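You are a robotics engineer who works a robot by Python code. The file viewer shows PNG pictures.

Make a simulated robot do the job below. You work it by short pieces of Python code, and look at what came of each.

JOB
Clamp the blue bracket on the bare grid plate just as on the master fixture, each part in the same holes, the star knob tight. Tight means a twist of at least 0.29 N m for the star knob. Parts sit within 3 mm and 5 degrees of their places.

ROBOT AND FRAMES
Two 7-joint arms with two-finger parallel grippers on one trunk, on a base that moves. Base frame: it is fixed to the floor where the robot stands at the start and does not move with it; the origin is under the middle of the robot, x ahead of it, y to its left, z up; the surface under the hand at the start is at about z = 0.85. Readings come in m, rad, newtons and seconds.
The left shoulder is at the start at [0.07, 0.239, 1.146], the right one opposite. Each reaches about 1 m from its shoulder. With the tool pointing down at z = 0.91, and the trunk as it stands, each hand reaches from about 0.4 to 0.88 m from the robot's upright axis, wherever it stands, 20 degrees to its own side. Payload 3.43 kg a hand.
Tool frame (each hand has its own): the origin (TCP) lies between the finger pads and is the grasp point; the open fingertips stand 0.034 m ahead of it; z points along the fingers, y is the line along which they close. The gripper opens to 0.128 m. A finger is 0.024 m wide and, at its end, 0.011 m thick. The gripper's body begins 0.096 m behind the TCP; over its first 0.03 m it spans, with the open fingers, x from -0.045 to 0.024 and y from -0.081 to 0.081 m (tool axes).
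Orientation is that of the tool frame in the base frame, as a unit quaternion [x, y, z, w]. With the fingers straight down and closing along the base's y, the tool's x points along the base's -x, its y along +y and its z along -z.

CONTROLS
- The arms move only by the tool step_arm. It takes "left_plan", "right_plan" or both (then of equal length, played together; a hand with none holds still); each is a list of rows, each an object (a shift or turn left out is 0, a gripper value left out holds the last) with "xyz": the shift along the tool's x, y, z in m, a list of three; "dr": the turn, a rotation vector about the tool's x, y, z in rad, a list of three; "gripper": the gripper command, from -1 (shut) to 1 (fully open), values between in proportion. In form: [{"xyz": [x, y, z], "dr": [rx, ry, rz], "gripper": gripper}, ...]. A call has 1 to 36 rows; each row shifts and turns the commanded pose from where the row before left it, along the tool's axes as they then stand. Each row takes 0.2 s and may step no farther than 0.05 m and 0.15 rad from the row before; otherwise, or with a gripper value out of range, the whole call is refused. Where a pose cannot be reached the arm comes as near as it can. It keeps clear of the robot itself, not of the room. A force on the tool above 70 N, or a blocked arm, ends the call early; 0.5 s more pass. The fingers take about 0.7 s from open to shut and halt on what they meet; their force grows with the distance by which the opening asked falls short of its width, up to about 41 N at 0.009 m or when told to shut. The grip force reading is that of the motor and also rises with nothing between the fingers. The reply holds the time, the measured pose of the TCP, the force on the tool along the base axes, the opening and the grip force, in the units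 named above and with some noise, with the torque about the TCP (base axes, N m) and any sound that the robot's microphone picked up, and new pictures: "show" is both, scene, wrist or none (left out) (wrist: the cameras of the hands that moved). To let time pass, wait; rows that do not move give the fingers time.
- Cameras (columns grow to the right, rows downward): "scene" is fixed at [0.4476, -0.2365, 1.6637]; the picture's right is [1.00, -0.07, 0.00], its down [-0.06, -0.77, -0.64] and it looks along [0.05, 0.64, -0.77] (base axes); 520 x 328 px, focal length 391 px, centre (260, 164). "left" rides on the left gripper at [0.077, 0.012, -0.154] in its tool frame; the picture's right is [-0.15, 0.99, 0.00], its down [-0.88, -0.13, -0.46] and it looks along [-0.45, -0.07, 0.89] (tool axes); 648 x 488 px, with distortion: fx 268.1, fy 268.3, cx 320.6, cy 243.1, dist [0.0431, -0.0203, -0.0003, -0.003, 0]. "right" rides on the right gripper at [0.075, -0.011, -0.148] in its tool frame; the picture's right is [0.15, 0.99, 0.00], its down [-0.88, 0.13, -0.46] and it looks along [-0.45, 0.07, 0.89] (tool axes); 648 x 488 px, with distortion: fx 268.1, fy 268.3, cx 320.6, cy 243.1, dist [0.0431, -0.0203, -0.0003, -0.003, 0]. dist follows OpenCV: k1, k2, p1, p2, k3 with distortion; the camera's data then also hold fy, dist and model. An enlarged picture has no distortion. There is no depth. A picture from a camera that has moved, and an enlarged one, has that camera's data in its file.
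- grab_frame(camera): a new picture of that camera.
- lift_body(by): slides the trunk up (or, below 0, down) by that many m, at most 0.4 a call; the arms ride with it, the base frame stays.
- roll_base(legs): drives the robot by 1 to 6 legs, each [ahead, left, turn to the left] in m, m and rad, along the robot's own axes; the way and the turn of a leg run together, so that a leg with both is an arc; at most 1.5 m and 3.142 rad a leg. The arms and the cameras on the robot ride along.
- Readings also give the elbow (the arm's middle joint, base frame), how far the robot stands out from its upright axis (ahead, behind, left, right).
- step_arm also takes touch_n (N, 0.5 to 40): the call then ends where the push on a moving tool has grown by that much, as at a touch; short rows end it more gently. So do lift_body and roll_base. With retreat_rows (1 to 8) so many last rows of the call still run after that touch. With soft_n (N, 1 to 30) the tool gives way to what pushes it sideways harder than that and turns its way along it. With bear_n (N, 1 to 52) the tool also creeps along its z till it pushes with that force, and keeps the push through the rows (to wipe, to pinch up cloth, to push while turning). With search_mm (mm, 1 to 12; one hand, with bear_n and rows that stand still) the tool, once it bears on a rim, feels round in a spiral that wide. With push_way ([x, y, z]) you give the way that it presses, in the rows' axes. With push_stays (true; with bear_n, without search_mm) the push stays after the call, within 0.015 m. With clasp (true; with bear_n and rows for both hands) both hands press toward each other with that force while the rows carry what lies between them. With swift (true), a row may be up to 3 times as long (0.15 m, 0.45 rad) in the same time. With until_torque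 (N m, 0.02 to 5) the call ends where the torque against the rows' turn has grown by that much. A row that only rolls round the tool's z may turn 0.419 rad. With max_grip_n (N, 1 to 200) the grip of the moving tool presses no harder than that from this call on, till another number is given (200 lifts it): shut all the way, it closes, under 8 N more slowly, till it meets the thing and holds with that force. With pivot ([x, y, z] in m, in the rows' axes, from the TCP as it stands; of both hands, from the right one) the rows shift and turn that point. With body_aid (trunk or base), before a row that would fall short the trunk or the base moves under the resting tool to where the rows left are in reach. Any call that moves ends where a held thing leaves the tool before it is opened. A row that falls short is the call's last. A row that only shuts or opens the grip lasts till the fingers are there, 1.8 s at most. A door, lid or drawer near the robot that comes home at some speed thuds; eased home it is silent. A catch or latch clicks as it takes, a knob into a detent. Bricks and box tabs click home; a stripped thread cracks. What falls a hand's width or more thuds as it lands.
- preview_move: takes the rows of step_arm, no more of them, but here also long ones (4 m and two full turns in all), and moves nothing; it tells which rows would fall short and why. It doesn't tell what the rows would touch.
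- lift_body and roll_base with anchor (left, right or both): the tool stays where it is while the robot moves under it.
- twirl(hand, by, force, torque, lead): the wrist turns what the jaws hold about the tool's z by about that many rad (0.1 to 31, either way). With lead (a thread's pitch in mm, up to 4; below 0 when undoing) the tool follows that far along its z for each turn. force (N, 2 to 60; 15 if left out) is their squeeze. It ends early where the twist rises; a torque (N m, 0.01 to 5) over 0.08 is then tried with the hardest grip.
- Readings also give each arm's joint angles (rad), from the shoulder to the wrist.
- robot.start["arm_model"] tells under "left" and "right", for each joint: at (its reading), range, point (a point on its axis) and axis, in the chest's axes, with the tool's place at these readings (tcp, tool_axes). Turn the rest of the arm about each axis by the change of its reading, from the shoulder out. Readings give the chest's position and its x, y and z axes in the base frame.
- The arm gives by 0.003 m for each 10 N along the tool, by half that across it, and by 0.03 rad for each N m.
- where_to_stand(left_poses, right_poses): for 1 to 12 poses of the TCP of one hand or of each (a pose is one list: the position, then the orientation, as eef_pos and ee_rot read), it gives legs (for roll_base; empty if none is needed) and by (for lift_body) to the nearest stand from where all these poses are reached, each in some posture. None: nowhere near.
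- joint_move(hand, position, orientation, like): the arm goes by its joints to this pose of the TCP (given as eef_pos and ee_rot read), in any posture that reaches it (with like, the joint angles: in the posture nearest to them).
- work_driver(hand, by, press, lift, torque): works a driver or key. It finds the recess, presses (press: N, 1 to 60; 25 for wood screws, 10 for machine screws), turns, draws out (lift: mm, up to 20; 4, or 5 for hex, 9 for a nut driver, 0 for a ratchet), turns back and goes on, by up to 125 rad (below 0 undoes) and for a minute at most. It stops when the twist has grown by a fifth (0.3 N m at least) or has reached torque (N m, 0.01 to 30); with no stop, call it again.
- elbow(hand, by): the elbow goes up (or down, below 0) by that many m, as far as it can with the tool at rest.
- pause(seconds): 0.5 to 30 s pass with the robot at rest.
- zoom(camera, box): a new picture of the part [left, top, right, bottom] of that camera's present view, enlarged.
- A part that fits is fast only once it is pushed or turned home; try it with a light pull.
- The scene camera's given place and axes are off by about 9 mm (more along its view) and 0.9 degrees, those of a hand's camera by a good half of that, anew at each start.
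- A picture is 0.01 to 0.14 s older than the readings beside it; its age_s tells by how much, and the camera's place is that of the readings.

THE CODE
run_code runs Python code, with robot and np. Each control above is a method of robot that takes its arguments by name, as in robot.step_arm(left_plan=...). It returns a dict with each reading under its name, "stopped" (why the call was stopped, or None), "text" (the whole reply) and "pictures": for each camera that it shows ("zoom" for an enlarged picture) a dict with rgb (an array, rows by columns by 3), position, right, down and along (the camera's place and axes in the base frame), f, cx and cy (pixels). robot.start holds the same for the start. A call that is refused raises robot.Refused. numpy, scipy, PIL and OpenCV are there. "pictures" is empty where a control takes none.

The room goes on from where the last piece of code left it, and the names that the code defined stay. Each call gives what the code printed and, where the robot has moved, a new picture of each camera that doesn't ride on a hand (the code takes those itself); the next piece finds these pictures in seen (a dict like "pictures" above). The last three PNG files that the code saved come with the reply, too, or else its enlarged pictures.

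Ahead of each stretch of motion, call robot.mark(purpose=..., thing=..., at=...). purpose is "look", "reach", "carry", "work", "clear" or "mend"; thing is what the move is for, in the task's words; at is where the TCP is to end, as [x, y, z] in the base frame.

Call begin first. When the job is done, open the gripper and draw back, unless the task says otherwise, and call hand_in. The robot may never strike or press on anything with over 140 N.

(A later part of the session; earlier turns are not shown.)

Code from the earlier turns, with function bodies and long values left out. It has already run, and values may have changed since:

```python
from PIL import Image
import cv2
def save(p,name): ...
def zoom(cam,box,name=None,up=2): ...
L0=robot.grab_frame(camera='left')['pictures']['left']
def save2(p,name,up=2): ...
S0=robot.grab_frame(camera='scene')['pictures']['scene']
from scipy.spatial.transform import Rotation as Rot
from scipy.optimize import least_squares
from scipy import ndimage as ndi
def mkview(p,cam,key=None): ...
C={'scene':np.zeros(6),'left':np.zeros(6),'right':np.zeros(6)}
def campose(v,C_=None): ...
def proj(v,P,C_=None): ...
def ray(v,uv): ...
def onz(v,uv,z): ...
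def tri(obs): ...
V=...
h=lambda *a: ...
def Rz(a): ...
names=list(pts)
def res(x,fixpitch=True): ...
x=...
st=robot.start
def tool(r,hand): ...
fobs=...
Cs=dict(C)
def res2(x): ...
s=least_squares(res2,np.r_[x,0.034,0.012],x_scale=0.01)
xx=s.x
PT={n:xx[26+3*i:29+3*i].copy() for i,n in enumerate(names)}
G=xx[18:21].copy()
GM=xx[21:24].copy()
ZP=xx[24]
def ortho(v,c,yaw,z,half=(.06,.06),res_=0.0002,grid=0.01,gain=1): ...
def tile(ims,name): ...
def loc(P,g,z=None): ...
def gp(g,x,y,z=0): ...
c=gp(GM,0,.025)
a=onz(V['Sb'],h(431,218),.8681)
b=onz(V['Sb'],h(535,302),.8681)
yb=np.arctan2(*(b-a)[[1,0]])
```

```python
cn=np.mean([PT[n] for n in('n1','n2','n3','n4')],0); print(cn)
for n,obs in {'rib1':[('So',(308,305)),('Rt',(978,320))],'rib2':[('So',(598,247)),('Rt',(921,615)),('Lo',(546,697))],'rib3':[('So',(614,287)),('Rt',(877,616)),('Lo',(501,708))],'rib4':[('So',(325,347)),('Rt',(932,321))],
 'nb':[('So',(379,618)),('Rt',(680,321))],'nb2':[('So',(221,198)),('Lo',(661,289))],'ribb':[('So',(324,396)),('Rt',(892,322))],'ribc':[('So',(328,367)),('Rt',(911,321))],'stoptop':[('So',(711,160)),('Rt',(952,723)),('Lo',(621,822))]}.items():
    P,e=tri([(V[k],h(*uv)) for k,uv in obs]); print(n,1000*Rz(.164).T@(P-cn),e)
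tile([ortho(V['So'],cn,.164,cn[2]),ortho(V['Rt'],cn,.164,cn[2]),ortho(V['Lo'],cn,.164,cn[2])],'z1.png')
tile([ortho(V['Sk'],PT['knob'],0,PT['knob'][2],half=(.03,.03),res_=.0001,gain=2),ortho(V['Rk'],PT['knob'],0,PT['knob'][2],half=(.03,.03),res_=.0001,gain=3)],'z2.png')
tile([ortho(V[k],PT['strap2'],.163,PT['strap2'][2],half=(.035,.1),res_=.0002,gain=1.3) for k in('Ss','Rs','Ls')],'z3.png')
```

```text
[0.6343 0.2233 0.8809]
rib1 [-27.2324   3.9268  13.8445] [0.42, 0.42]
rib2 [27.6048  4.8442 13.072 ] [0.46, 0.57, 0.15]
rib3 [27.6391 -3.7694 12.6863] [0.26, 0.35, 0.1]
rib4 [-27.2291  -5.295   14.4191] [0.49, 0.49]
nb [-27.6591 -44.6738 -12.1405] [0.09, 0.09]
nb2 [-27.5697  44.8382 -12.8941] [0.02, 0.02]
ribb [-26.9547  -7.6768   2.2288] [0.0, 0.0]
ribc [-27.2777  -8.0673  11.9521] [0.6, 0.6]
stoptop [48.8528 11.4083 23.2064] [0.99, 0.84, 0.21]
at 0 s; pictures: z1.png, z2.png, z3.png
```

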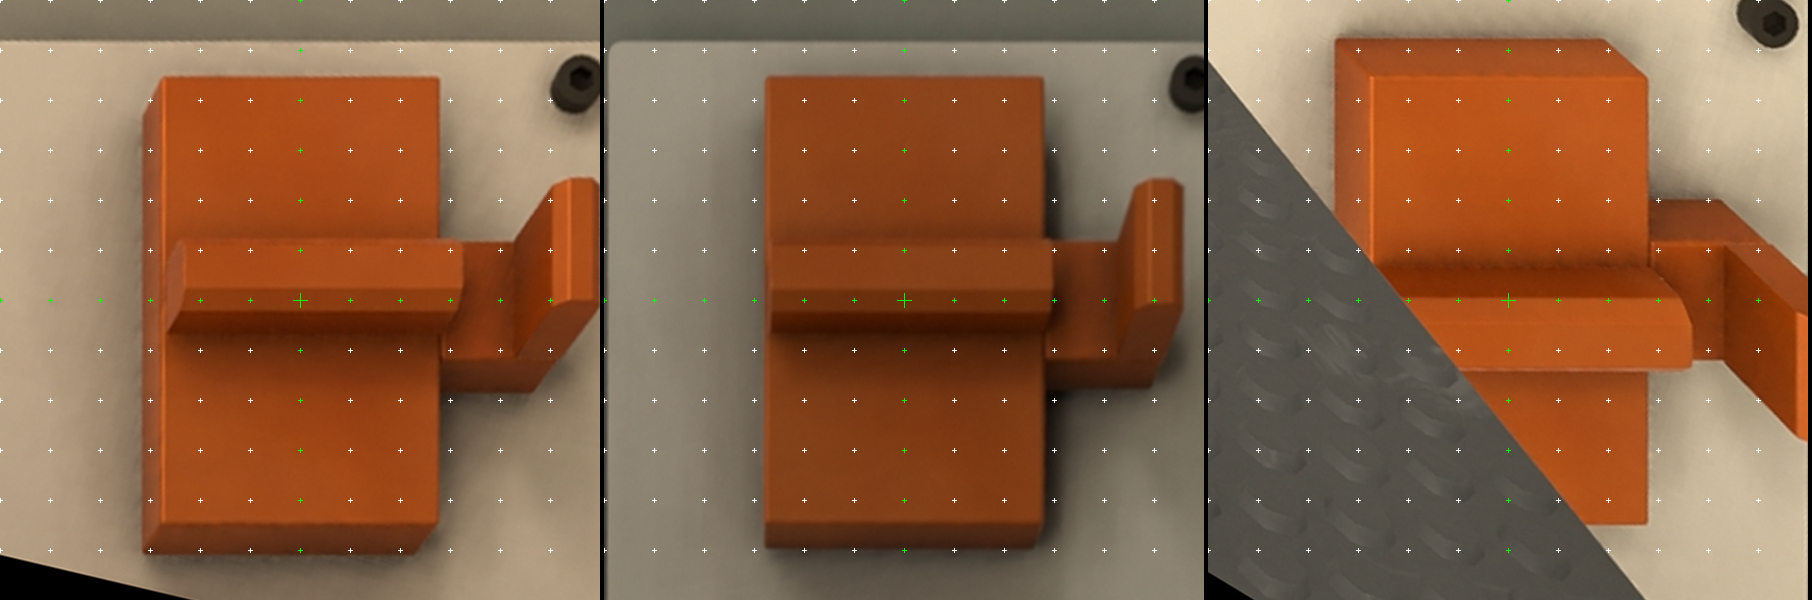

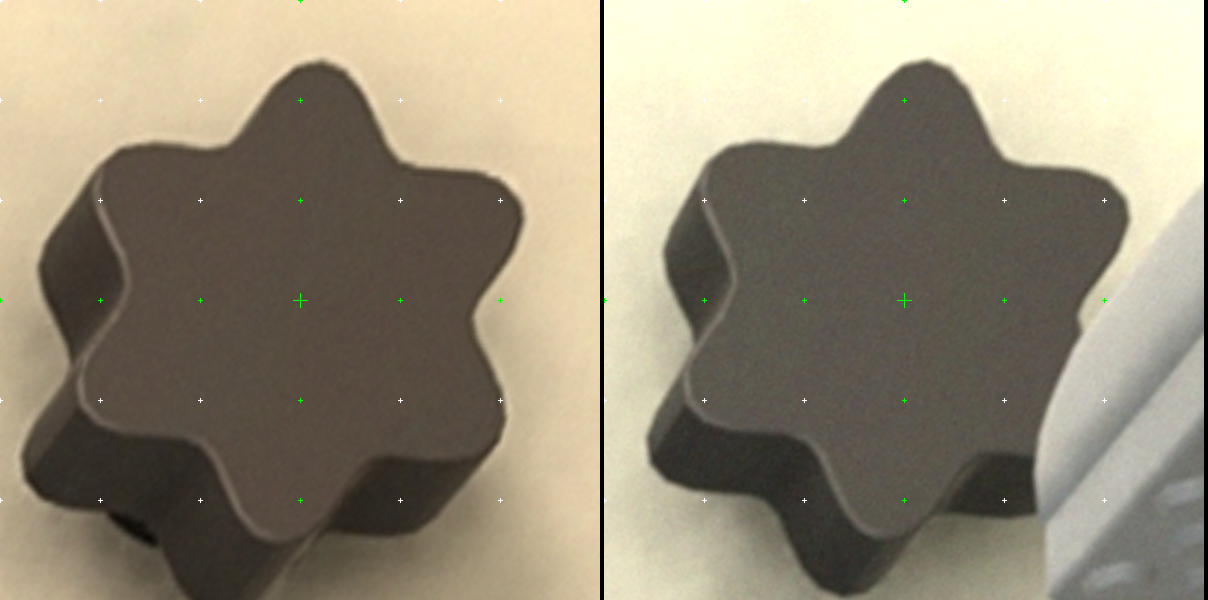

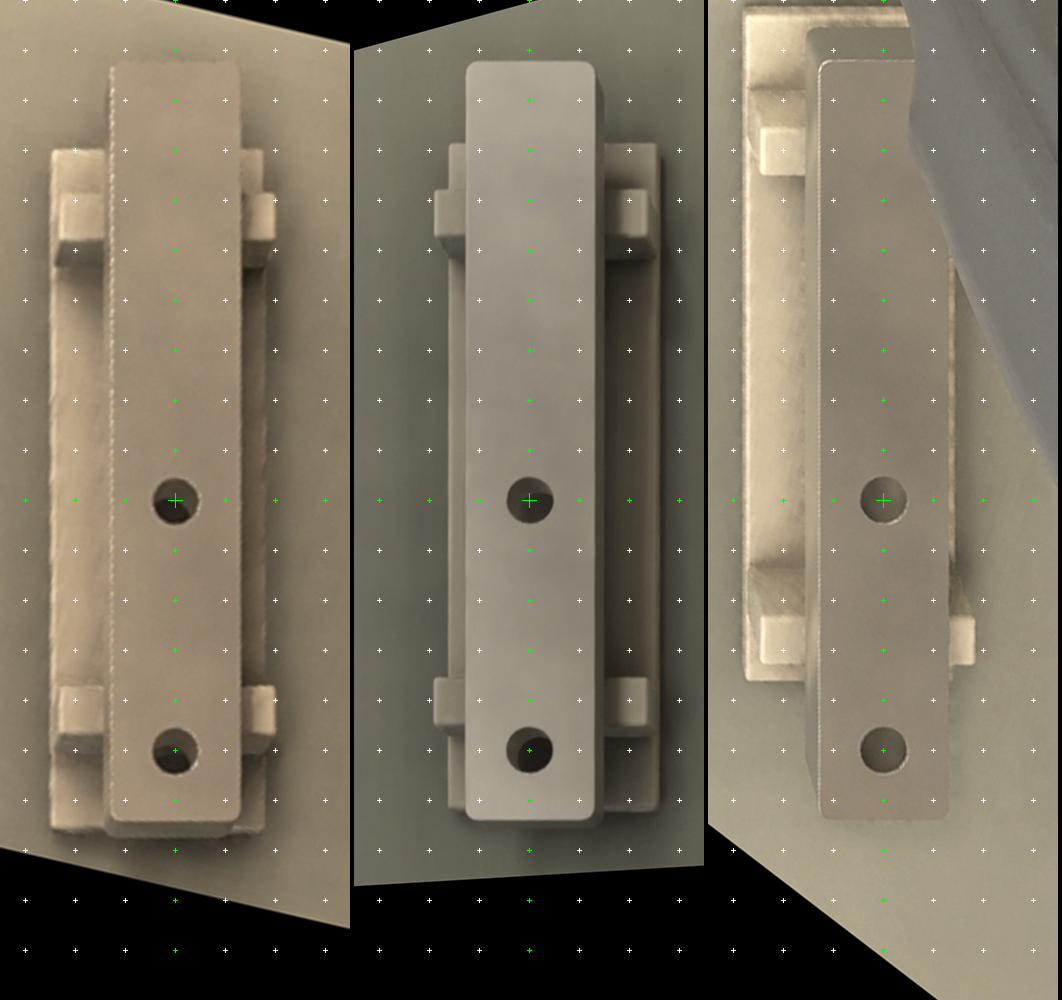

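```python
from scipy.spatial.transform import Slerp
RD=np.diag([-1.,1,-1])
def Ry(psi): return Rz(psi)@RD
last=dict(robot.start); LOG=[]
CMD={k:tool(last,k) for k in('left','right')}
def gcmd(gap): return float(np.clip(gap/0.064-1,-1,1))
def polyline(ps,rad):
    ps=[np.array(p,float) for p in ps]; out=[ps[0]]
    for i in range(1,len(ps)-1):
        a,b,c=ps[i-1],ps[i],ps[i+1]; r=rad[i-1] if hasattr(rad,'__len__') else rad
        ra=min(r,np.linalg.norm(b-a)*(1 if i==1 else .5)); rc=min(r,np.linalg.norm(c-b)*(1 if i==len(ps)-2 else .5))
        p0=b+(a-b)/np.linalg.norm(a-b)*ra; p1=b+(c-b)/np.linalg.norm(c-b)*rc
        for t in np.linspace(0,1,20): out.append((1-t)**2*p0+2*t*(1-t)*b+t*t*p1)
    out.append(ps[-1]); out=np.array(out); s=np.r_[0,np.cumsum(np.linalg.norm(np.diff(out,axis=0),axis=1))]
    return out,s
def ease(t,a=.3):
    t=np.asarray(t,float); v=1/(1-a)
    return np.where(t<a,v*t*t/(2*a),np.where(t>1-a,1-v*(1-t)**2/(2*a),v*(t-a/2)))
def plan(start,ways,R1=None,step=.04,rstep=.13,rad=.04,n=None,gap=None,gap0=None,rot=(0,1),gwin=(0,.8),nmin=2):
    p0,R0=start; R1=R0 if R1 is None else R1
    P,s=polyline([p0]+list(ways),rad); rv=Rot.from_matrix(R0.T@R1).as_rotvec()
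    if n is None: n=max(nmin,int(np.ceil(s[-1]/step/.7)),int(np.ceil(np.linalg.norm(rv)/rstep/.7/(rot[1]-rot[0]))))
    u=ease(np.arange(1,n+1)/n); rows=[]; p,R=p0,R0
    for ui in u:
        q=np.array([np.interp(ui*s[-1],s,P[:,k]) for k in range(3)]); w=np.clip((ui-rot[0])/(rot[1]-rot[0]),0,1)
        Q=R0@Rot.from_rotvec(rv*w).as_matrix()
        row={'xyz':[float(a) for a in R.T@(q-p)],'dr':[float(a) for a in Rot.from_matrix(R.T@Q).as_rotvec()]}
        if gap is not None:
            wg=np.clip((ui-gwin[0])/(gwin[1]-gwin[0]),0,1)
            if gap0 is None: row['gripper']=gcmd(gap)
            elif wg>0: row['gripper']=gcmd(gap0+(gap-gap0)*wg)
        rows.append(row); p,R=q,Q
    return rows,(p,R)
def yawof(R): return float(np.arctan2(-R[0,1],R[1,1]))
def rep(r,hand='left'):
    global last; last=r; LOG.append({k:v for k,v in r.items() if k!='pictures'})
    p,R=tool(r,hand)
    print('t',r['clock'],'stop',r['stopped'],'| p',p,'yaw %.4f'%yawof(R),'z-axis',R[:2,2],'F',r[hand+'_ft_force'],'T',r[hand+'_ft_torque'],'gap',r[hand+'_finger_gap'],'gf',r[hand+'_finger_force'])
    ex=[l for l in r['text'].split('\n') if not l.startswith(('left_','right_','clock','trunk','robot x','stands','chest'))]
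    if ex: print('   ',ex)
    return r
lp,le=plan(CMD['left'],[[cn[0],cn[1],1.04],[cn[0],cn[1],0.965]],Ry(.164),rad=.07,gap=.04,gap0=.128)
rp,re_=plan(CMD['right'],[[0.64,-0.22,1.17]],n=len(lp))
print(len(lp)); print(robot.preview_move(left_plan=lp,right_plan=rp)['text'])
def pose(p,psi): return [float(a) for a in list(p)+list(Rot.from_matrix(Ry(psi)).as_quat())]
poses=[pose([.6343,.2233,.917],.164),pose([.47,.48,.919],.164),pose([.6475,.139,.92],.164),pose([.417,.497,.92],.164),pose([.6565,.085,.91],.164),pose([.49,.357,.91],.164),pose([.767,.556,.89],-1.02),pose([.516,.14,.89],1.734),pose([.478,.43,.93],1.734),pose([.782,.207,.895],1.48),pose([.782,.207,.895],.436),pose([.482,.406,.96],1.48)]
print(robot.where_to_stand(left_poses=poses)['text'])
```

```text
16
every row is in reach
legs: [[0.075, 0.0, 0.0], [0.0, 0.0, -0.262]]
by: 0.0
at 0 s; pictures: scene
```

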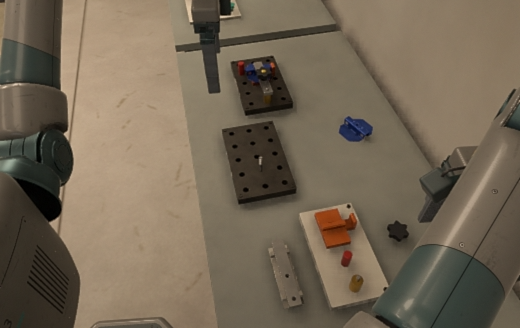

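```python
for ps in poses:
    t=robot.where_to_stand(left_poses=[ps])['text']
    R1=Rot.from_quat(ps[3:]).as_matrix()
    lp,le=plan(CMD['left'],[[ps[0],ps[1],1.04],ps[:3]],R1,rad=.07)
    rp,re_=plan(CMD['right'],[[0.64,-0.22,1.17]],n=len(lp))
    print(np.round(ps[:3],3),round(yawof(R1),2),t.replace('\n',' '),'|',robot.preview_move(left_plan=lp,right_plan=rp)['text'])
```

```text
[0.634 0.223 0.917] 0.16 legs: [] by: 0.0 | every row is in reach
[0.47  0.48  0.919] 0.16 legs: [] by: 0.0 | every row is in reach
[0.648 0.139 0.92 ] 0.16 legs: [] by: 0.0 | left hand would fall short: row 14, 15, 16, 18 (row 14: joint 1, 2 at its end (1 is at the shoulder); short by 0.032 m and 0.017 rad; another posture of the arm reaches the last pose; with body_aid the robot looks for a place from which the rows are in reach)
[0.417 0.497 0.92 ] 0.16 legs: [] by: 0.0 | every row is in reach
[0.656 0.085 0.91 ] 0.16 legs: [] by: 0.0 | left hand would fall short: row 14, 15, 16, 17, 19 (row 14: joint 1, 2 at its end (1 is at the shoulder); short by 0.028 m and 0.0 rad; another posture of the arm reaches the last pose; with body_aid the robot looks for a place from which the rows are in reach)
[0.49  0.357 0.91 ] 0.16 legs: [] by: 0.0 | every row is in reach
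[0.767 0.556 0.89 ] -1.02 legs: [[0.15, 0.15, 0.0]] by: 0.0 | left hand would fall short: row 14, 15, 17, 19 (row 14: joint 1, 2 at its end (1 is at the shoulder); short by 0.03 m and 0.052 rad; another posture of the arm reaches the last pose; with body_aid the robot looks for a place from which the rows are in reach)
[0.516 0.14  0.89 ] 1.73 legs: [] by: 0.0 | left hand would fall short: row 17, 18, 19 (row 17: joint 1, 2 at its end (1 is at the shoulder); short by 0.021 m and 0.07 rad; another posture of the arm reaches the last pose; with body_aid the robot looks for a place from which the rows are in reach)
[0.478 0.43  0.93 ] 1.73 legs: [] by: 0.0 | every row is in reach
[0.782 0.207 0.895] 1.48 legs: [[0.075, 0.0, 0.0], [0.0, 0.0, -0.262]] by: 0.0 | left hand would fall short: row 14, 15, 16, 17, 18, 20, 22 (row 14: joint 1, 2 at its end (1 is at the shoulder); short by 0.015 m and 0.035 rad; another posture of the arm reaches the last pose; with body_aid the robot looks for a place from which the rows are in reach)
[0.782 0.207 0.895] 0.44 legs: [[0.075, 0.0, 0.0], [0.0, 0.0, -0.262]] by: 0.0 | left hand would fall short: row 14, 15, 16, 17, 18, 20, 22 (row 14: joint 1, 2 at its end (1 is at the shoulder); short by 0.016 m and 0.017 rad; another posture of the arm reaches the last pose; with body_aid the robot looks for a place from which the rows are in reach)
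[0.482 0.406 0.96 ] 1.48 legs: [] by: 0.0 | every row is in reach
at 0 s; pictures: scene
```

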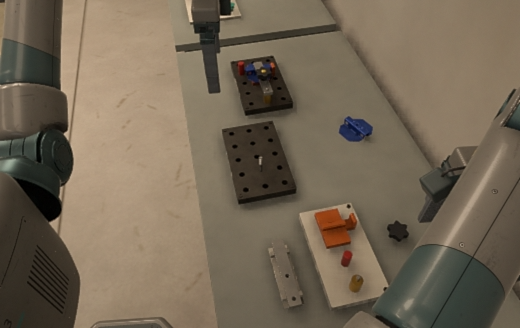

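```python
AM=robot.start['arm_model']
def fk(hand,q):
    m=AM[hand]; R=np.eye(3); t=np.zeros(3); pts_=[]
    for i in range(7):
        a=np.array(m['axis'][i]); a=a/np.linalg.norm(a); p=np.array(m['point'][i]); pts_.append(R@p+t)
        Ri=Rot.from_rotvec(a*(q[i]-m['at'][i])).as_matrix(); t=R@(p-Ri@p)+t; R=R@Ri
    return R@np.array(m['tcp'])+t, R@np.array(m['tool_axes']).T, np.array(pts_)
def ik(hand,P,Rt,chest,q0,ez=None,w=1e-3):
    m=AM[hand]; lo,hi=np.array(m['range']).T; cp,cR=chest
    def f(q):
        p,R,pp=fk(hand,q); o=list(cR@p+cp-P)+list(0.3*Rot.from_matrix((cR@R).T@Rt).as_rotvec())+list(w*(q-q0))
        if ez is not None: o.append(0.05*((cR@pp[3]+cp)[2]-ez))
        return o
    s=least_squares(f,np.clip(q0,lo+1e-3,hi-1e-3),bounds=(lo,hi)); return s.x,np.linalg.norm(s.fun[:6]),cR@fk(hand,s.x)[2][3]+cp
vS=mkview(S0,'scene')
print('table edge',onz(vS,h(355,105),.848),onz(vS,h(437,650),.848))
def undist(p,uv):
    K=np.array([[p['f'],0,p['cx']],[0,p['fy'],p['cy']],[0,0,1]]); n=cv2.undistortPoints(np.array(uv,float).reshape(1,1,2),K,np.array(p['dist'])).ravel(); return n*p['f']+[p['cx'],p['cy']]
vL=mkview(L0,'left')
for z in (.2,.25,.3): print('base',z,[onz(vL,undist(L0,h(*uv)),z) for uv in[(315,240),(447,225),(508,105)]])
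for dx,dy in((0,0),(.07,0),(.07,.05)):
    chest=(np.array([.0036+dx,.0029+dy,1.1449]),np.eye(3)); print(dx,dy)
    q=np.array([1.3,.7,1.3,1.5,1.4,-1.7,0.])
    for ps in poses:
        q1,e,el=ik('left',np.array(ps[:3]),Rot.from_quat(ps[3:]).as_matrix(),chest,q,ez=1.08)
        print(np.round(ps[:3],3),np.round(q1,2),round(e,4),np.round(el,2))
```

```text
table edge [0.2221 0.9831 0.848 ] [0.3735 0.0333 0.848 ]
base 0.2 [array([ 0.2694, -0.1348,  0.2   ]), array([0.2794, 0.1155, 0.2   ]), array([0.1201, 0.276 , 0.2   ])]
base 0.25 [array([ 0.2717, -0.1071,  0.25  ]), array([0.2812, 0.1319, 0.25  ]), array([0.129 , 0.2852, 0.25  ])]
base 0.3 [array([ 0.2739, -0.0795,  0.3   ]), array([0.283 , 0.1483, 0.3   ]), array([0.1379, 0.2944, 0.3   ])]
0 0
[0.634 0.223 0.917] [ 1.33  0.65 -1.19  1.67  1.41 -1.82  1.13] 0.0 [0.42 0.47 1.07]
[0.47  0.48  0.919] [ 0.83  1.3  -0.66  2.03  1.49 -1.82  0.8 ] 0.0 [0.19 0.65 1.07]
[0.648 0.139 0.92 ] [ 1.36  0.47 -1.21  1.59  1.38 -1.83  1.22] 0.0 [0.46 0.41 1.08]
[0.417 0.497 0.92 ] [ 0.37  1.38 -0.2   2.14  1.52 -1.81  0.78] 0.0 [0.13 0.66 1.08]
[0.656 0.085 0.91 ] [ 1.37  0.36 -1.25  1.5   1.36 -1.8   1.25] 0.0 [0.48 0.36 1.08]
[0.49  0.357 0.91 ] [ 1.16  1.1  -1.05  2.13  1.49 -1.79  1.13] 0.0 [0.28 0.61 1.07]
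[0.767 0.556 0.89 ] [ 1.38  0.44 -0.05  0.34  0.13 -1.73 -1.42] 0.0005 [0.46 0.42 1.1 ]
[0.516 0.14  0.89 ] [ 1.07  0.54 -0.98  2.03  1.32 -2.01  3.  ] 0.0172 [0.41 0.44 0.98]
[0.478 0.43  0.93 ] [ 1.    1.22 -0.81  2.08  1.51 -1.85  2.51] 0.0 [0.22 0.63 1.07]
[0.782 0.207 0.895] [ 1.35  0.31 -1.06  0.94  1.13 -1.79  2.  ] 0.0 [0.48 0.35 1.07]
[0.782 0.207 0.895] [ 1.35  0.32 -1.06  0.94  1.14 -1.79  0.96] 0.0 [0.48 0.35 1.07]
[0.482 0.406 0.96 ] [ 1.07  1.15 -0.8   2.09  1.56 -1.94  2.34] 0.0 [0.25 0.62 1.07]
0.07 0
[0.634 0.223 0.917] [ 1.32  0.74 -1.21  1.93  1.47 -1.81  1.3 ] 0.0 [0.47 0.51 1.08]
[0.47  0.48  0.919] [ 0.3   1.39 -0.14  2.22  1.53 -1.81  0.84] 0.0 [0.19 0.66 1.08]
[0.648 0.139 0.92 ] [ 1.35  0.55 -1.24  1.85  1.45 -1.82  1.41] 0.0 [0.51 0.44 1.08]
[0.417 0.497 0.92 ] [-0.46  1.37  0.63  2.31  1.55 -1.81  0.8 ] 0.0 [0.13 0.66 1.08]
[0.656 0.085 0.91 ] [ 1.37  0.44 -1.29  1.77  1.43 -1.79  1.46] 0.0 [0.53 0.39 1.08]
[0.49  0.357 0.91 ] [ 1.04  1.2  -0.94  2.34  1.53 -1.79  1.24] 0.0 [0.3  0.63 1.07]
[0.767 0.556 0.89 ] [ 1.26  0.85 -0.97  1.01  1.2  -1.76 -0.96] 0.0 [0.43 0.54 1.07]
[0.516 0.14  0.89 ] [ 0.96  0.6  -0.9   2.2   1.34 -2.01  3.  ] 0.0537 [0.45 0.46 0.95]
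[0.478 0.43  0.93 ] [ 0.72  1.33 -0.53  2.28  1.56 -1.84  2.58] 0.0 [0.24 0.65 1.08]
[0.782 0.207 0.895] [ 1.35  0.5  -1.21  1.34  1.33 -1.77  2.26] 0.0 [0.52 0.42 1.07]
[0.782 0.207 0.895] [ 1.35  0.5  -1.22  1.34  1.33 -1.76  1.22] 0.0 [0.52 0.42 1.07]
[0.482 0.406 0.96 ] [ 0.9   1.26 -0.61  2.29  1.63 -1.93  2.43] 0.0 [0.27 0.64 1.08]
0.07 0.05
[0.634 0.223 0.917] [ 1.34  0.64 -1.24  1.92  1.46 -1.81  1.4 ] 0.0 [0.49 0.52 1.08]
[0.47  0.48  0.919] [ 0.65  1.34 -0.5   2.3   1.55 -1.81  1.01] 0.0 [0.23 0.7  1.08]
[0.648 0.139 0.92 ] [ 1.37  0.45 -1.26  1.81  1.44 -1.82  1.48] 0.0 [0.53 0.45 1.08]
[0.417 0.497 0.92 ] [-0.04  1.4   0.2   2.41  1.57 -1.8   0.98] 0.0 [0.17 0.71 1.08]
[0.656 0.085 0.91 ] [ 1.38  0.33 -1.3   1.71  1.42 -1.8   1.5 ] 0.0 [0.55 0.4  1.08]
[0.49  0.357 0.91 ] [ 1.17  1.09 -1.08  2.38  1.54 -1.79  1.4 ] 0.0 [0.35 0.66 1.07]
[0.767 0.556 0.89 ] [ 1.27  0.85 -1.04  1.14  1.26 -1.76 -0.82] 0.0 [0.44 0.59 1.07]
[0.516 0.14  0.89 ] [ 0.97  0.49 -0.94  2.13  1.29 -2.01  3.  ] 0.0696 [0.47 0.47 0.94]
[0.478 0.43  0.93 ] [ 0.95  1.25 -0.77  2.34  1.58 -1.84  2.76] 0.0 [0.28 0.69 1.07]
[0.782 0.207 0.895] [ 1.36  0.41 -1.23  1.31  1.32 -1.77  2.32] 0.0 [0.54 0.43 1.07]
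[0.782 0.207 0.895] [ 1.36  0.41 -1.23  1.31  1.32 -1.76  1.28] 0.0 [0.54 0.43 1.07]
[0.482 0.406 0.96 ] [ 1.06  1.17 -0.78  2.35  1.66 -1.93  2.6 ] 0.0 [0.32 0.68 1.08]
at 0 s; pictures: none, as the robot has not moved
```

```python
def jobways(kyaw=.436,pyaw=.164):
    W=[]
    for a,b in [(([.6343,.2233,.917],.164),([.47,.48,.919],.164)),(([.6475,.139,.915],pyaw),([.417,.497,.915],pyaw)),(([.6565,.085,.91],pyaw),([.49,.357,.91],pyaw)),(([.767,.556,.888],-1.02),([.47,.48,.92],.164)),(([.516,.135,.89],-1.407),([.478,.43,.93],-1.407)),(([.782,.207,.893],kyaw),([.482,.406,.955],kyaw))]:
        for p,y in (a,b): W+=[([p[0],p[1],1.0],y),(p,y),([p[0],p[1],1.0],y)]
    return W
def longrows(start,W,base=(0,0,0)):
    p,R=start; rows=[]; B=Rz(base[2])
    for q,y in W:
        q=B.T@(np.array(q)-[base[0],base[1],0]); Q=B.T@Ry(y)
        rows.append({'xyz':[float(a) for a in R.T@(q-p)],'dr':[float(a) for a in Rot.from_matrix(R.T@Q).as_rotvec()]}); p,R=q,Q
    return rows
for base in [(0,0,-.3),(0,0,-.45),(0,0,-.6)]:
    W=jobways()
    for part in (W[:18],W[18:30],W[30:]):
        try: print(base,robot.preview_move(left_plan=longrows(CMD['left'],part,base))['text'])
        except Exception as e: print(base,'ERR',e)
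```

```text
(0, 0, -0.3) every row is in reach
(0, 0, -0.3) every row is in reach
(0, 0, -0.3) every row is in reach
(0, 0, -0.45) every row is in reach
(0, 0, -0.45) every row is in reach
(0, 0, -0.45) every row is in reach
(0, 0, -0.6) every row is in reach
(0, 0, -0.6) every row is in reach
(0, 0, -0.6) every row is in reach
at 0 s; pictures: scene
```

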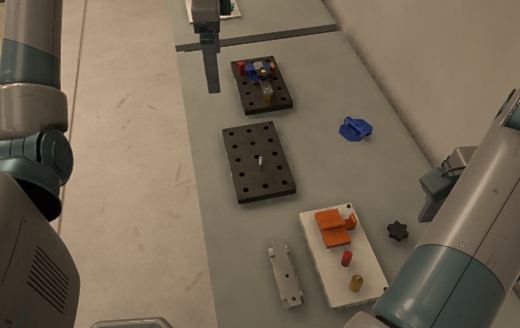

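```python
robot.mark(purpose='reach',thing='orange nest',at=[0.536,0.295,1.174])
r=rep(robot.roll_base(legs=[[0,0,-0.38]])); print(r['text'])
L1=robot.grab_frame(camera='left')['pictures']['left']; save2(L1,'l.png'); print({k:v for k,v in L1.items() if k!='rgb'})
for rr,pp in((robot.start,L0),(r,L1)):
    p,R=tool(rr,'left'); v=mkview(pp,'left'); print(R.T@(v['pos']-p),Rot.from_matrix(R.T@v['R']).as_rotvec())
```

```text
t 2.0 stop None | p [0.5407 0.2897 1.175 ] yaw -0.3905 z-axis [-0.0024 -0.0016] F [-0.6, 0.2, 0.5] T [0.01, 0.0, 0.04] gap 0.1278 gf 0.0
clock: 2.0
left_eef_pos: [0.5407, 0.2897, 1.175]
left_ee_rot: [0.194, 0.981, -0.001, -0.001]
left_ft_force: [-0.6, 0.2, 0.5]
left_ft_torque: [0.01, 0.0, 0.04]
left_finger_gap: 0.1278
left_finger_force: 0.0
left_joint angles: [0.115, 2.115, 0.216, 2.002, 2.203, -1.621, 0.478]
left_elbow: [0.2989, 0.5279, 1.3748]
right_eef_pos: [0.668, -0.2654, 1.1693]
right_ee_rot: [0.194, 0.981, 0.0, -0.002]
right_ft_force: [-0.7, 0.1, -0.1]
right_ft_torque: [0.04, -0.02, 0.01]
right_finger_gap: 0.1278
right_finger_force: 0.1
right_joint angles: [1.908, -0.017, -1.424, 0.742, -1.438, 1.909, -2.334]
right_elbow: [0.3593, -0.3662, 1.2955]
trunk travel left (down, up): [-0.626, 0.314]
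robot x, y, heading: [-0.0029, -0.0008, -0.391]
stands out: [0.775, 0.299, 0.691, 0.299]
chest position: [0.005, 0.0014, 1.1461]
chest axes: [[0.9247, -0.3808, -0.0037], [0.3808, 0.9247, -0.0016], [0.004, 0.0001, 1.0]]
{'position': array([0.475 , 0.3291, 1.329 ]), 'right': array([ 0.5131,  0.8584, -0.0023]), 'down': array([ 0.7656, -0.4564,  0.4534]), 'along': array([ 0.3881, -0.2343, -0.8913]), 'f': 268.1, 'cx': 320.6, 'cy': 243.1, 'fy': 268.3, 'dist': array([ 0.0431, -0.0203, -0.0003, -0.003 ,  0.    ]), 'model': 'radial', 'age_s': 0.032}
[ 0.0759  0.0117 -0.1544] [-0.3493 -0.4069  1.6827]
[ 0.076   0.0111 -0.1539] [-0.3489 -0.4045  1.6837]
at 2 s; pictures: scene, l.png
```

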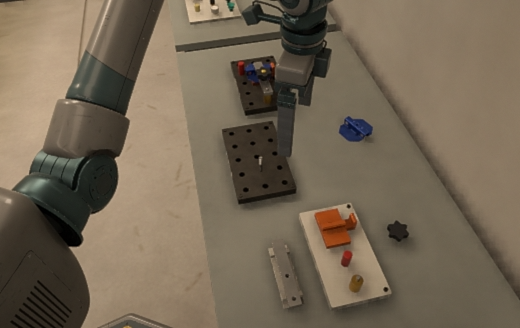

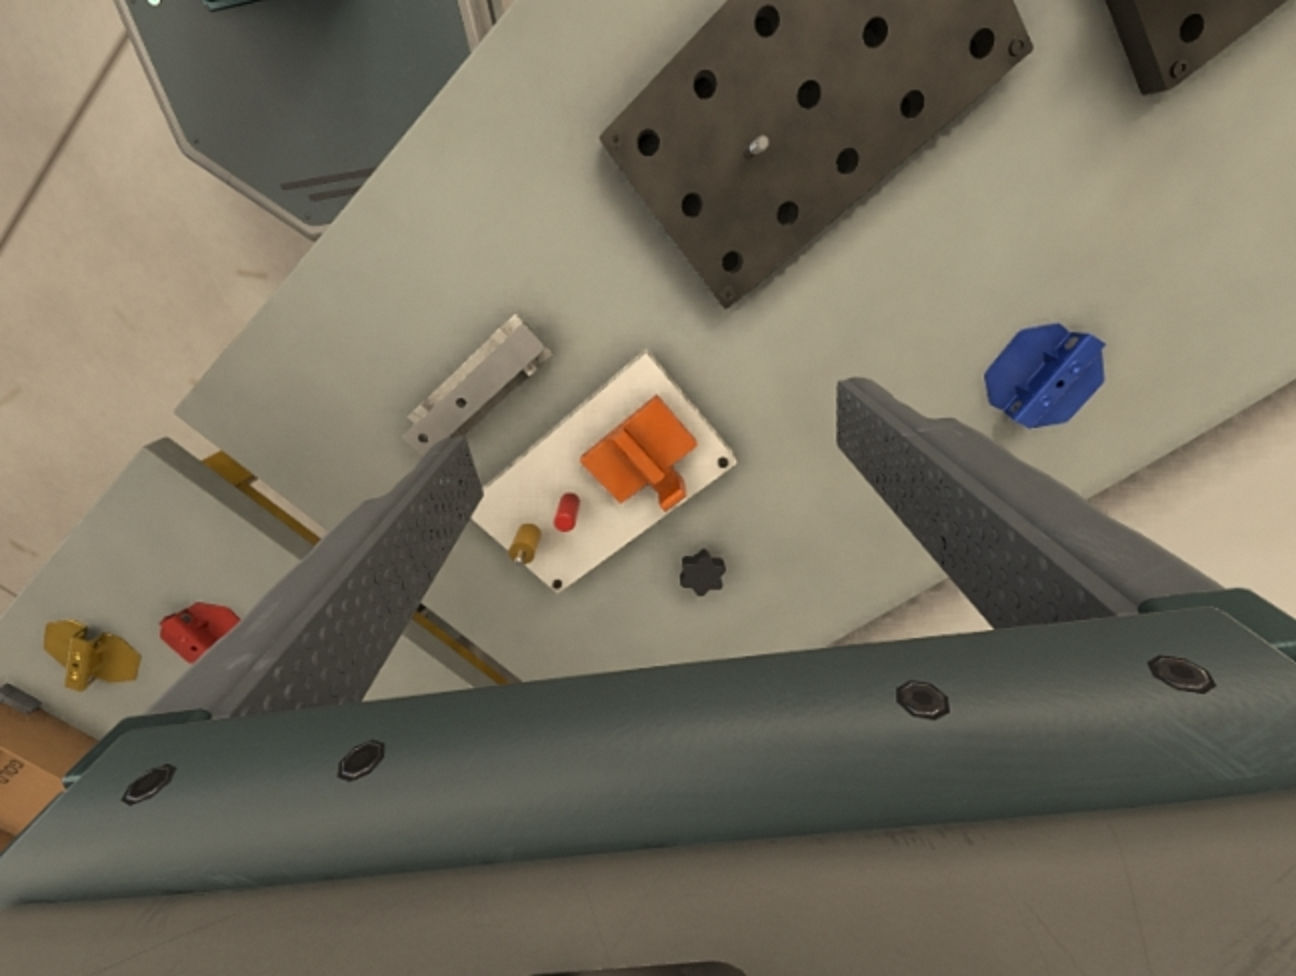

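```python
def distort(p,uv):
    x=(uv[:,0]-p['cx'])/p['f']; y=(uv[:,1]-p['cy'])/p['f']; k1,k2,p1,p2,k3=p['dist']; r2=x*x+y*y; g=1+k1*r2+k2*r2*r2
    return np.stack([(x*g+2*p1*x*y+p2*(r2+2*x*x))*p['f']+p['cx'],(y*g+p1*(r2+2*y*y)+2*p2*x*y)*p['fy']+p['cy']],1)
def look(cam,P,size,key=None,name=None,full=None):
    full=full or robot.grab_frame(camera=cam)['pictures'][cam]; v=mkview(full,cam,key)
    sx,sy,sz=(size,size,size*.3) if np.isscalar(size) else size
    Q=np.array([[a*sx,b*sy,c*sz] for a,b in[(1,0),(-1,0),(0,1),(0,-1),(.7,.7),(-.7,.7),(.7,-.7),(-.7,-.7)] for c in(-1,1)])+P
    uv=proj(v,Q)
    if 'dist' in full: uv=distort(full,uv)
    H,W=full['rgb'].shape[:2]; c=(uv.min(0)+uv.max(0))/2; w=max(np.ptp(uv[:,0]),np.ptp(uv[:,1])*W/H,W/6); w=min(w,W); hh=w*H/W
    l=np.clip(c[0]-w/2,0,W-w); t=np.clip(c[1]-hh/2,0,H-hh)
    return mkview(zoom(cam,[int(l),int(t),int(l+w),int(t+hh)],name),cam,key)
def samp(v,P):
    sh=P.shape[:-1]; uv=proj(v,P.reshape(-1,3))-0.5; H,W=v['rgb'].shape[:2]
    if 'sm' not in v: v['sm']=ndi.gaussian_filter(v['rgb'].astype(float),(.7,.7,0))
    out=np.stack([ndi.map_coordinates(v['sm'][...,k],[uv[:,1],uv[:,0]],order=1,cval=np.nan) for k in range(3)],-1)
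    return out.reshape(sh+(3,))
def edges(v,P,N,w,sign=0):
    ts=np.linspace(-w,w,61); I=samp(v,P[:,None,:]+ts[None,:,None]*N[:,None,:]); D=ndi.gaussian_filter1d(I,1.5,axis=1,order=1)
    g=np.linalg.norm(D,axis=2) if sign==0 else sign*D.sum(2)
    ok=~np.isnan(g).any(1); g=np.nan_to_num(g); i=np.argmax(g[:,2:-2],1)+2; n=np.arange(len(P))
    a,b,c=g[n,i-1],g[n,i],g[n,i+1]; off=np.clip(0.5*(a-c)/(a-2*b+c-1e-12),-1,1)
    ok&=(i>2)&(i<58)
    return ts[i]+off*(ts[1]-ts[0]),ok,b
def fitcircle(v,c,r,w=.002,sign=0,arc=(0,360),fixr=False,it=3):
    c=np.array(c,float); th=np.radians(np.linspace(arc[0],arc[1],72,endpoint=False)); N=np.stack([np.cos(th),np.sin(th),0*th],1)
    for k in range(it):
        t,ok,g=edges(v,c+r*N,N,w,sign)
        if ok.sum()<40: return None
        E=(c+(r+t)[:,None]*N)[ok]
        s=least_squares(lambda x:np.linalg.norm(E[:,:2]-x[:2],axis=1)-(r if fixr else x[2]),[c[0],c[1],r],loss='cauchy',f_scale=1e-4,x_scale=1e-3,gtol=1e-14)
        c[:2]=s.x[:2]; r=r if fixr else s.x[2]; w=max(w*.6,.001)
    return c,r,np.median(abs(s.fun))
V['L1p']=look('left',gp(G,.02,0),.1,'L1',full=L1)
V['L1o']=look('left',cn,.06,'L1',full=L1)
V['L1pp']=look('left',(PT['red']+PT['heel'])/2-[0,0,.02],.05,'L1','z1.png',full=L1)
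V['L1s']=look('left',PT['strap2'],.085,'L1',full=L1)
V['L1k']=look('left',PT['knob'],.04,'L1',full=L1)
V['L1b']=look('left',PT['brk'],.06,'L1',full=L1)
V['Sp1']=look('scene',gp(G,0,-.06),.07); V['Sp2']=look('scene',gp(G,0,.06),.07)
for k in('L1p','Lp','Sp1','Sp2'):
    for c in range(3):
        o=[]
        for r_ in range(5):
            if (c,r_)==(1,1): continue
            P=gp(G,(c-1)*.05,(r_-2)*.05); f=fitcircle(V[k],P,.008,.004,1)
            if f: o.append(np.round(1000*np.r_[(f[0]-P)[:2],f[1],f[2]],2).tolist())
        print(k,c,o)
tile([ortho(V['L1o'],cn,.164,cn[2]),ortho(V['L1b'],PT['brk'],yb,.8681)],'z2.png')
tile([ortho(V['L1k'],PT['knob'],0,PT['knob'][2],half=(.03,.03),res_=.0001,gain=2),ortho(V['L1s'],PT['strap2'],.163+np.pi/2,PT['strap2'][2],half=(.1,.06))],'z3.png')
```

```text
L1p 0 [[-0.91, 0.06, 8.0, 0.05], [-0.81, 0.09, 8.01, 0.05], [-0.7, 0.12, 8.02, 0.04]]
L1p 1 [[-0.8, -0.07, 7.94, 0.09], [-0.64, -0.06, 7.97, 0.04], [-0.55, -0.04, 8.0, 0.05]]
L1p 2 [[-0.74, -0.2, 7.91, 0.09], [-0.72, -0.17, 7.91, 0.07], [-0.61, -0.17, 7.98, 0.06], [-0.53, -0.2, 7.98, 0.05], [-0.4, -0.22, 7.99, 0.05]]
Lp 0 [[0.17, -0.03, 7.96, 0.07], [0.13, -0.07, 7.99, 0.07], [0.16, -0.04, 7.96, 0.06], [0.15, -0.02, 7.95, 0.05], [0.11, 0.07, 8.0, 0.06]]
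Lp 1 [[0.2, -0.04, 7.97, 0.05], [0.21, -0.01, 7.95, 0.07], [0.18, -0.01, 7.98, 0.04], [0.18, 0.05, 7.95, 0.06]]
Lp 2 [[0.33, -0.09, 7.95, 0.06], [0.3, -0.05, 8.0, 0.06], [0.25, -0.04, 7.95, 0.06], [0.24, 0.01, 7.95, 0.06], [0.23, 0.01, 7.93, 0.07]]
Sp1 0 [[0.13, -0.09, 7.93, 0.04], [0.1, -0.13, 7.9, 0.06], [0.13, -0.16, 7.87, 0.05]]
Sp1 1 [[0.12, -0.06, 7.91, 0.05], [0.13, -0.09, 7.87, 0.07]]
Sp1 2 [[0.15, -0.07, 7.91, 0.05], [0.14, -0.08, 7.89, 0.05], [0.12, -0.11, 7.84, 0.08]]
Sp2 0 [[0.15, -0.17, 7.89, 0.05], [0.12, -0.22, 7.88, 0.05], [0.18, -0.27, 7.88, 0.04]]
Sp2 1 [[0.13, -0.13, 7.89, 0.06], [0.17, -0.19, 7.86, 0.05], [0.14, -0.27, 7.86, 0.05]]
Sp2 2 [[0.12, -0.2, 7.97, 0.05], [0.16, -0.11, 7.84, 0.07], [0.19, -0.15, 7.88, 0.06], [0.17, -0.21, 7.86, 0.07]]
at 2 s; pictures: z1.png, z2.png, z3.png
```

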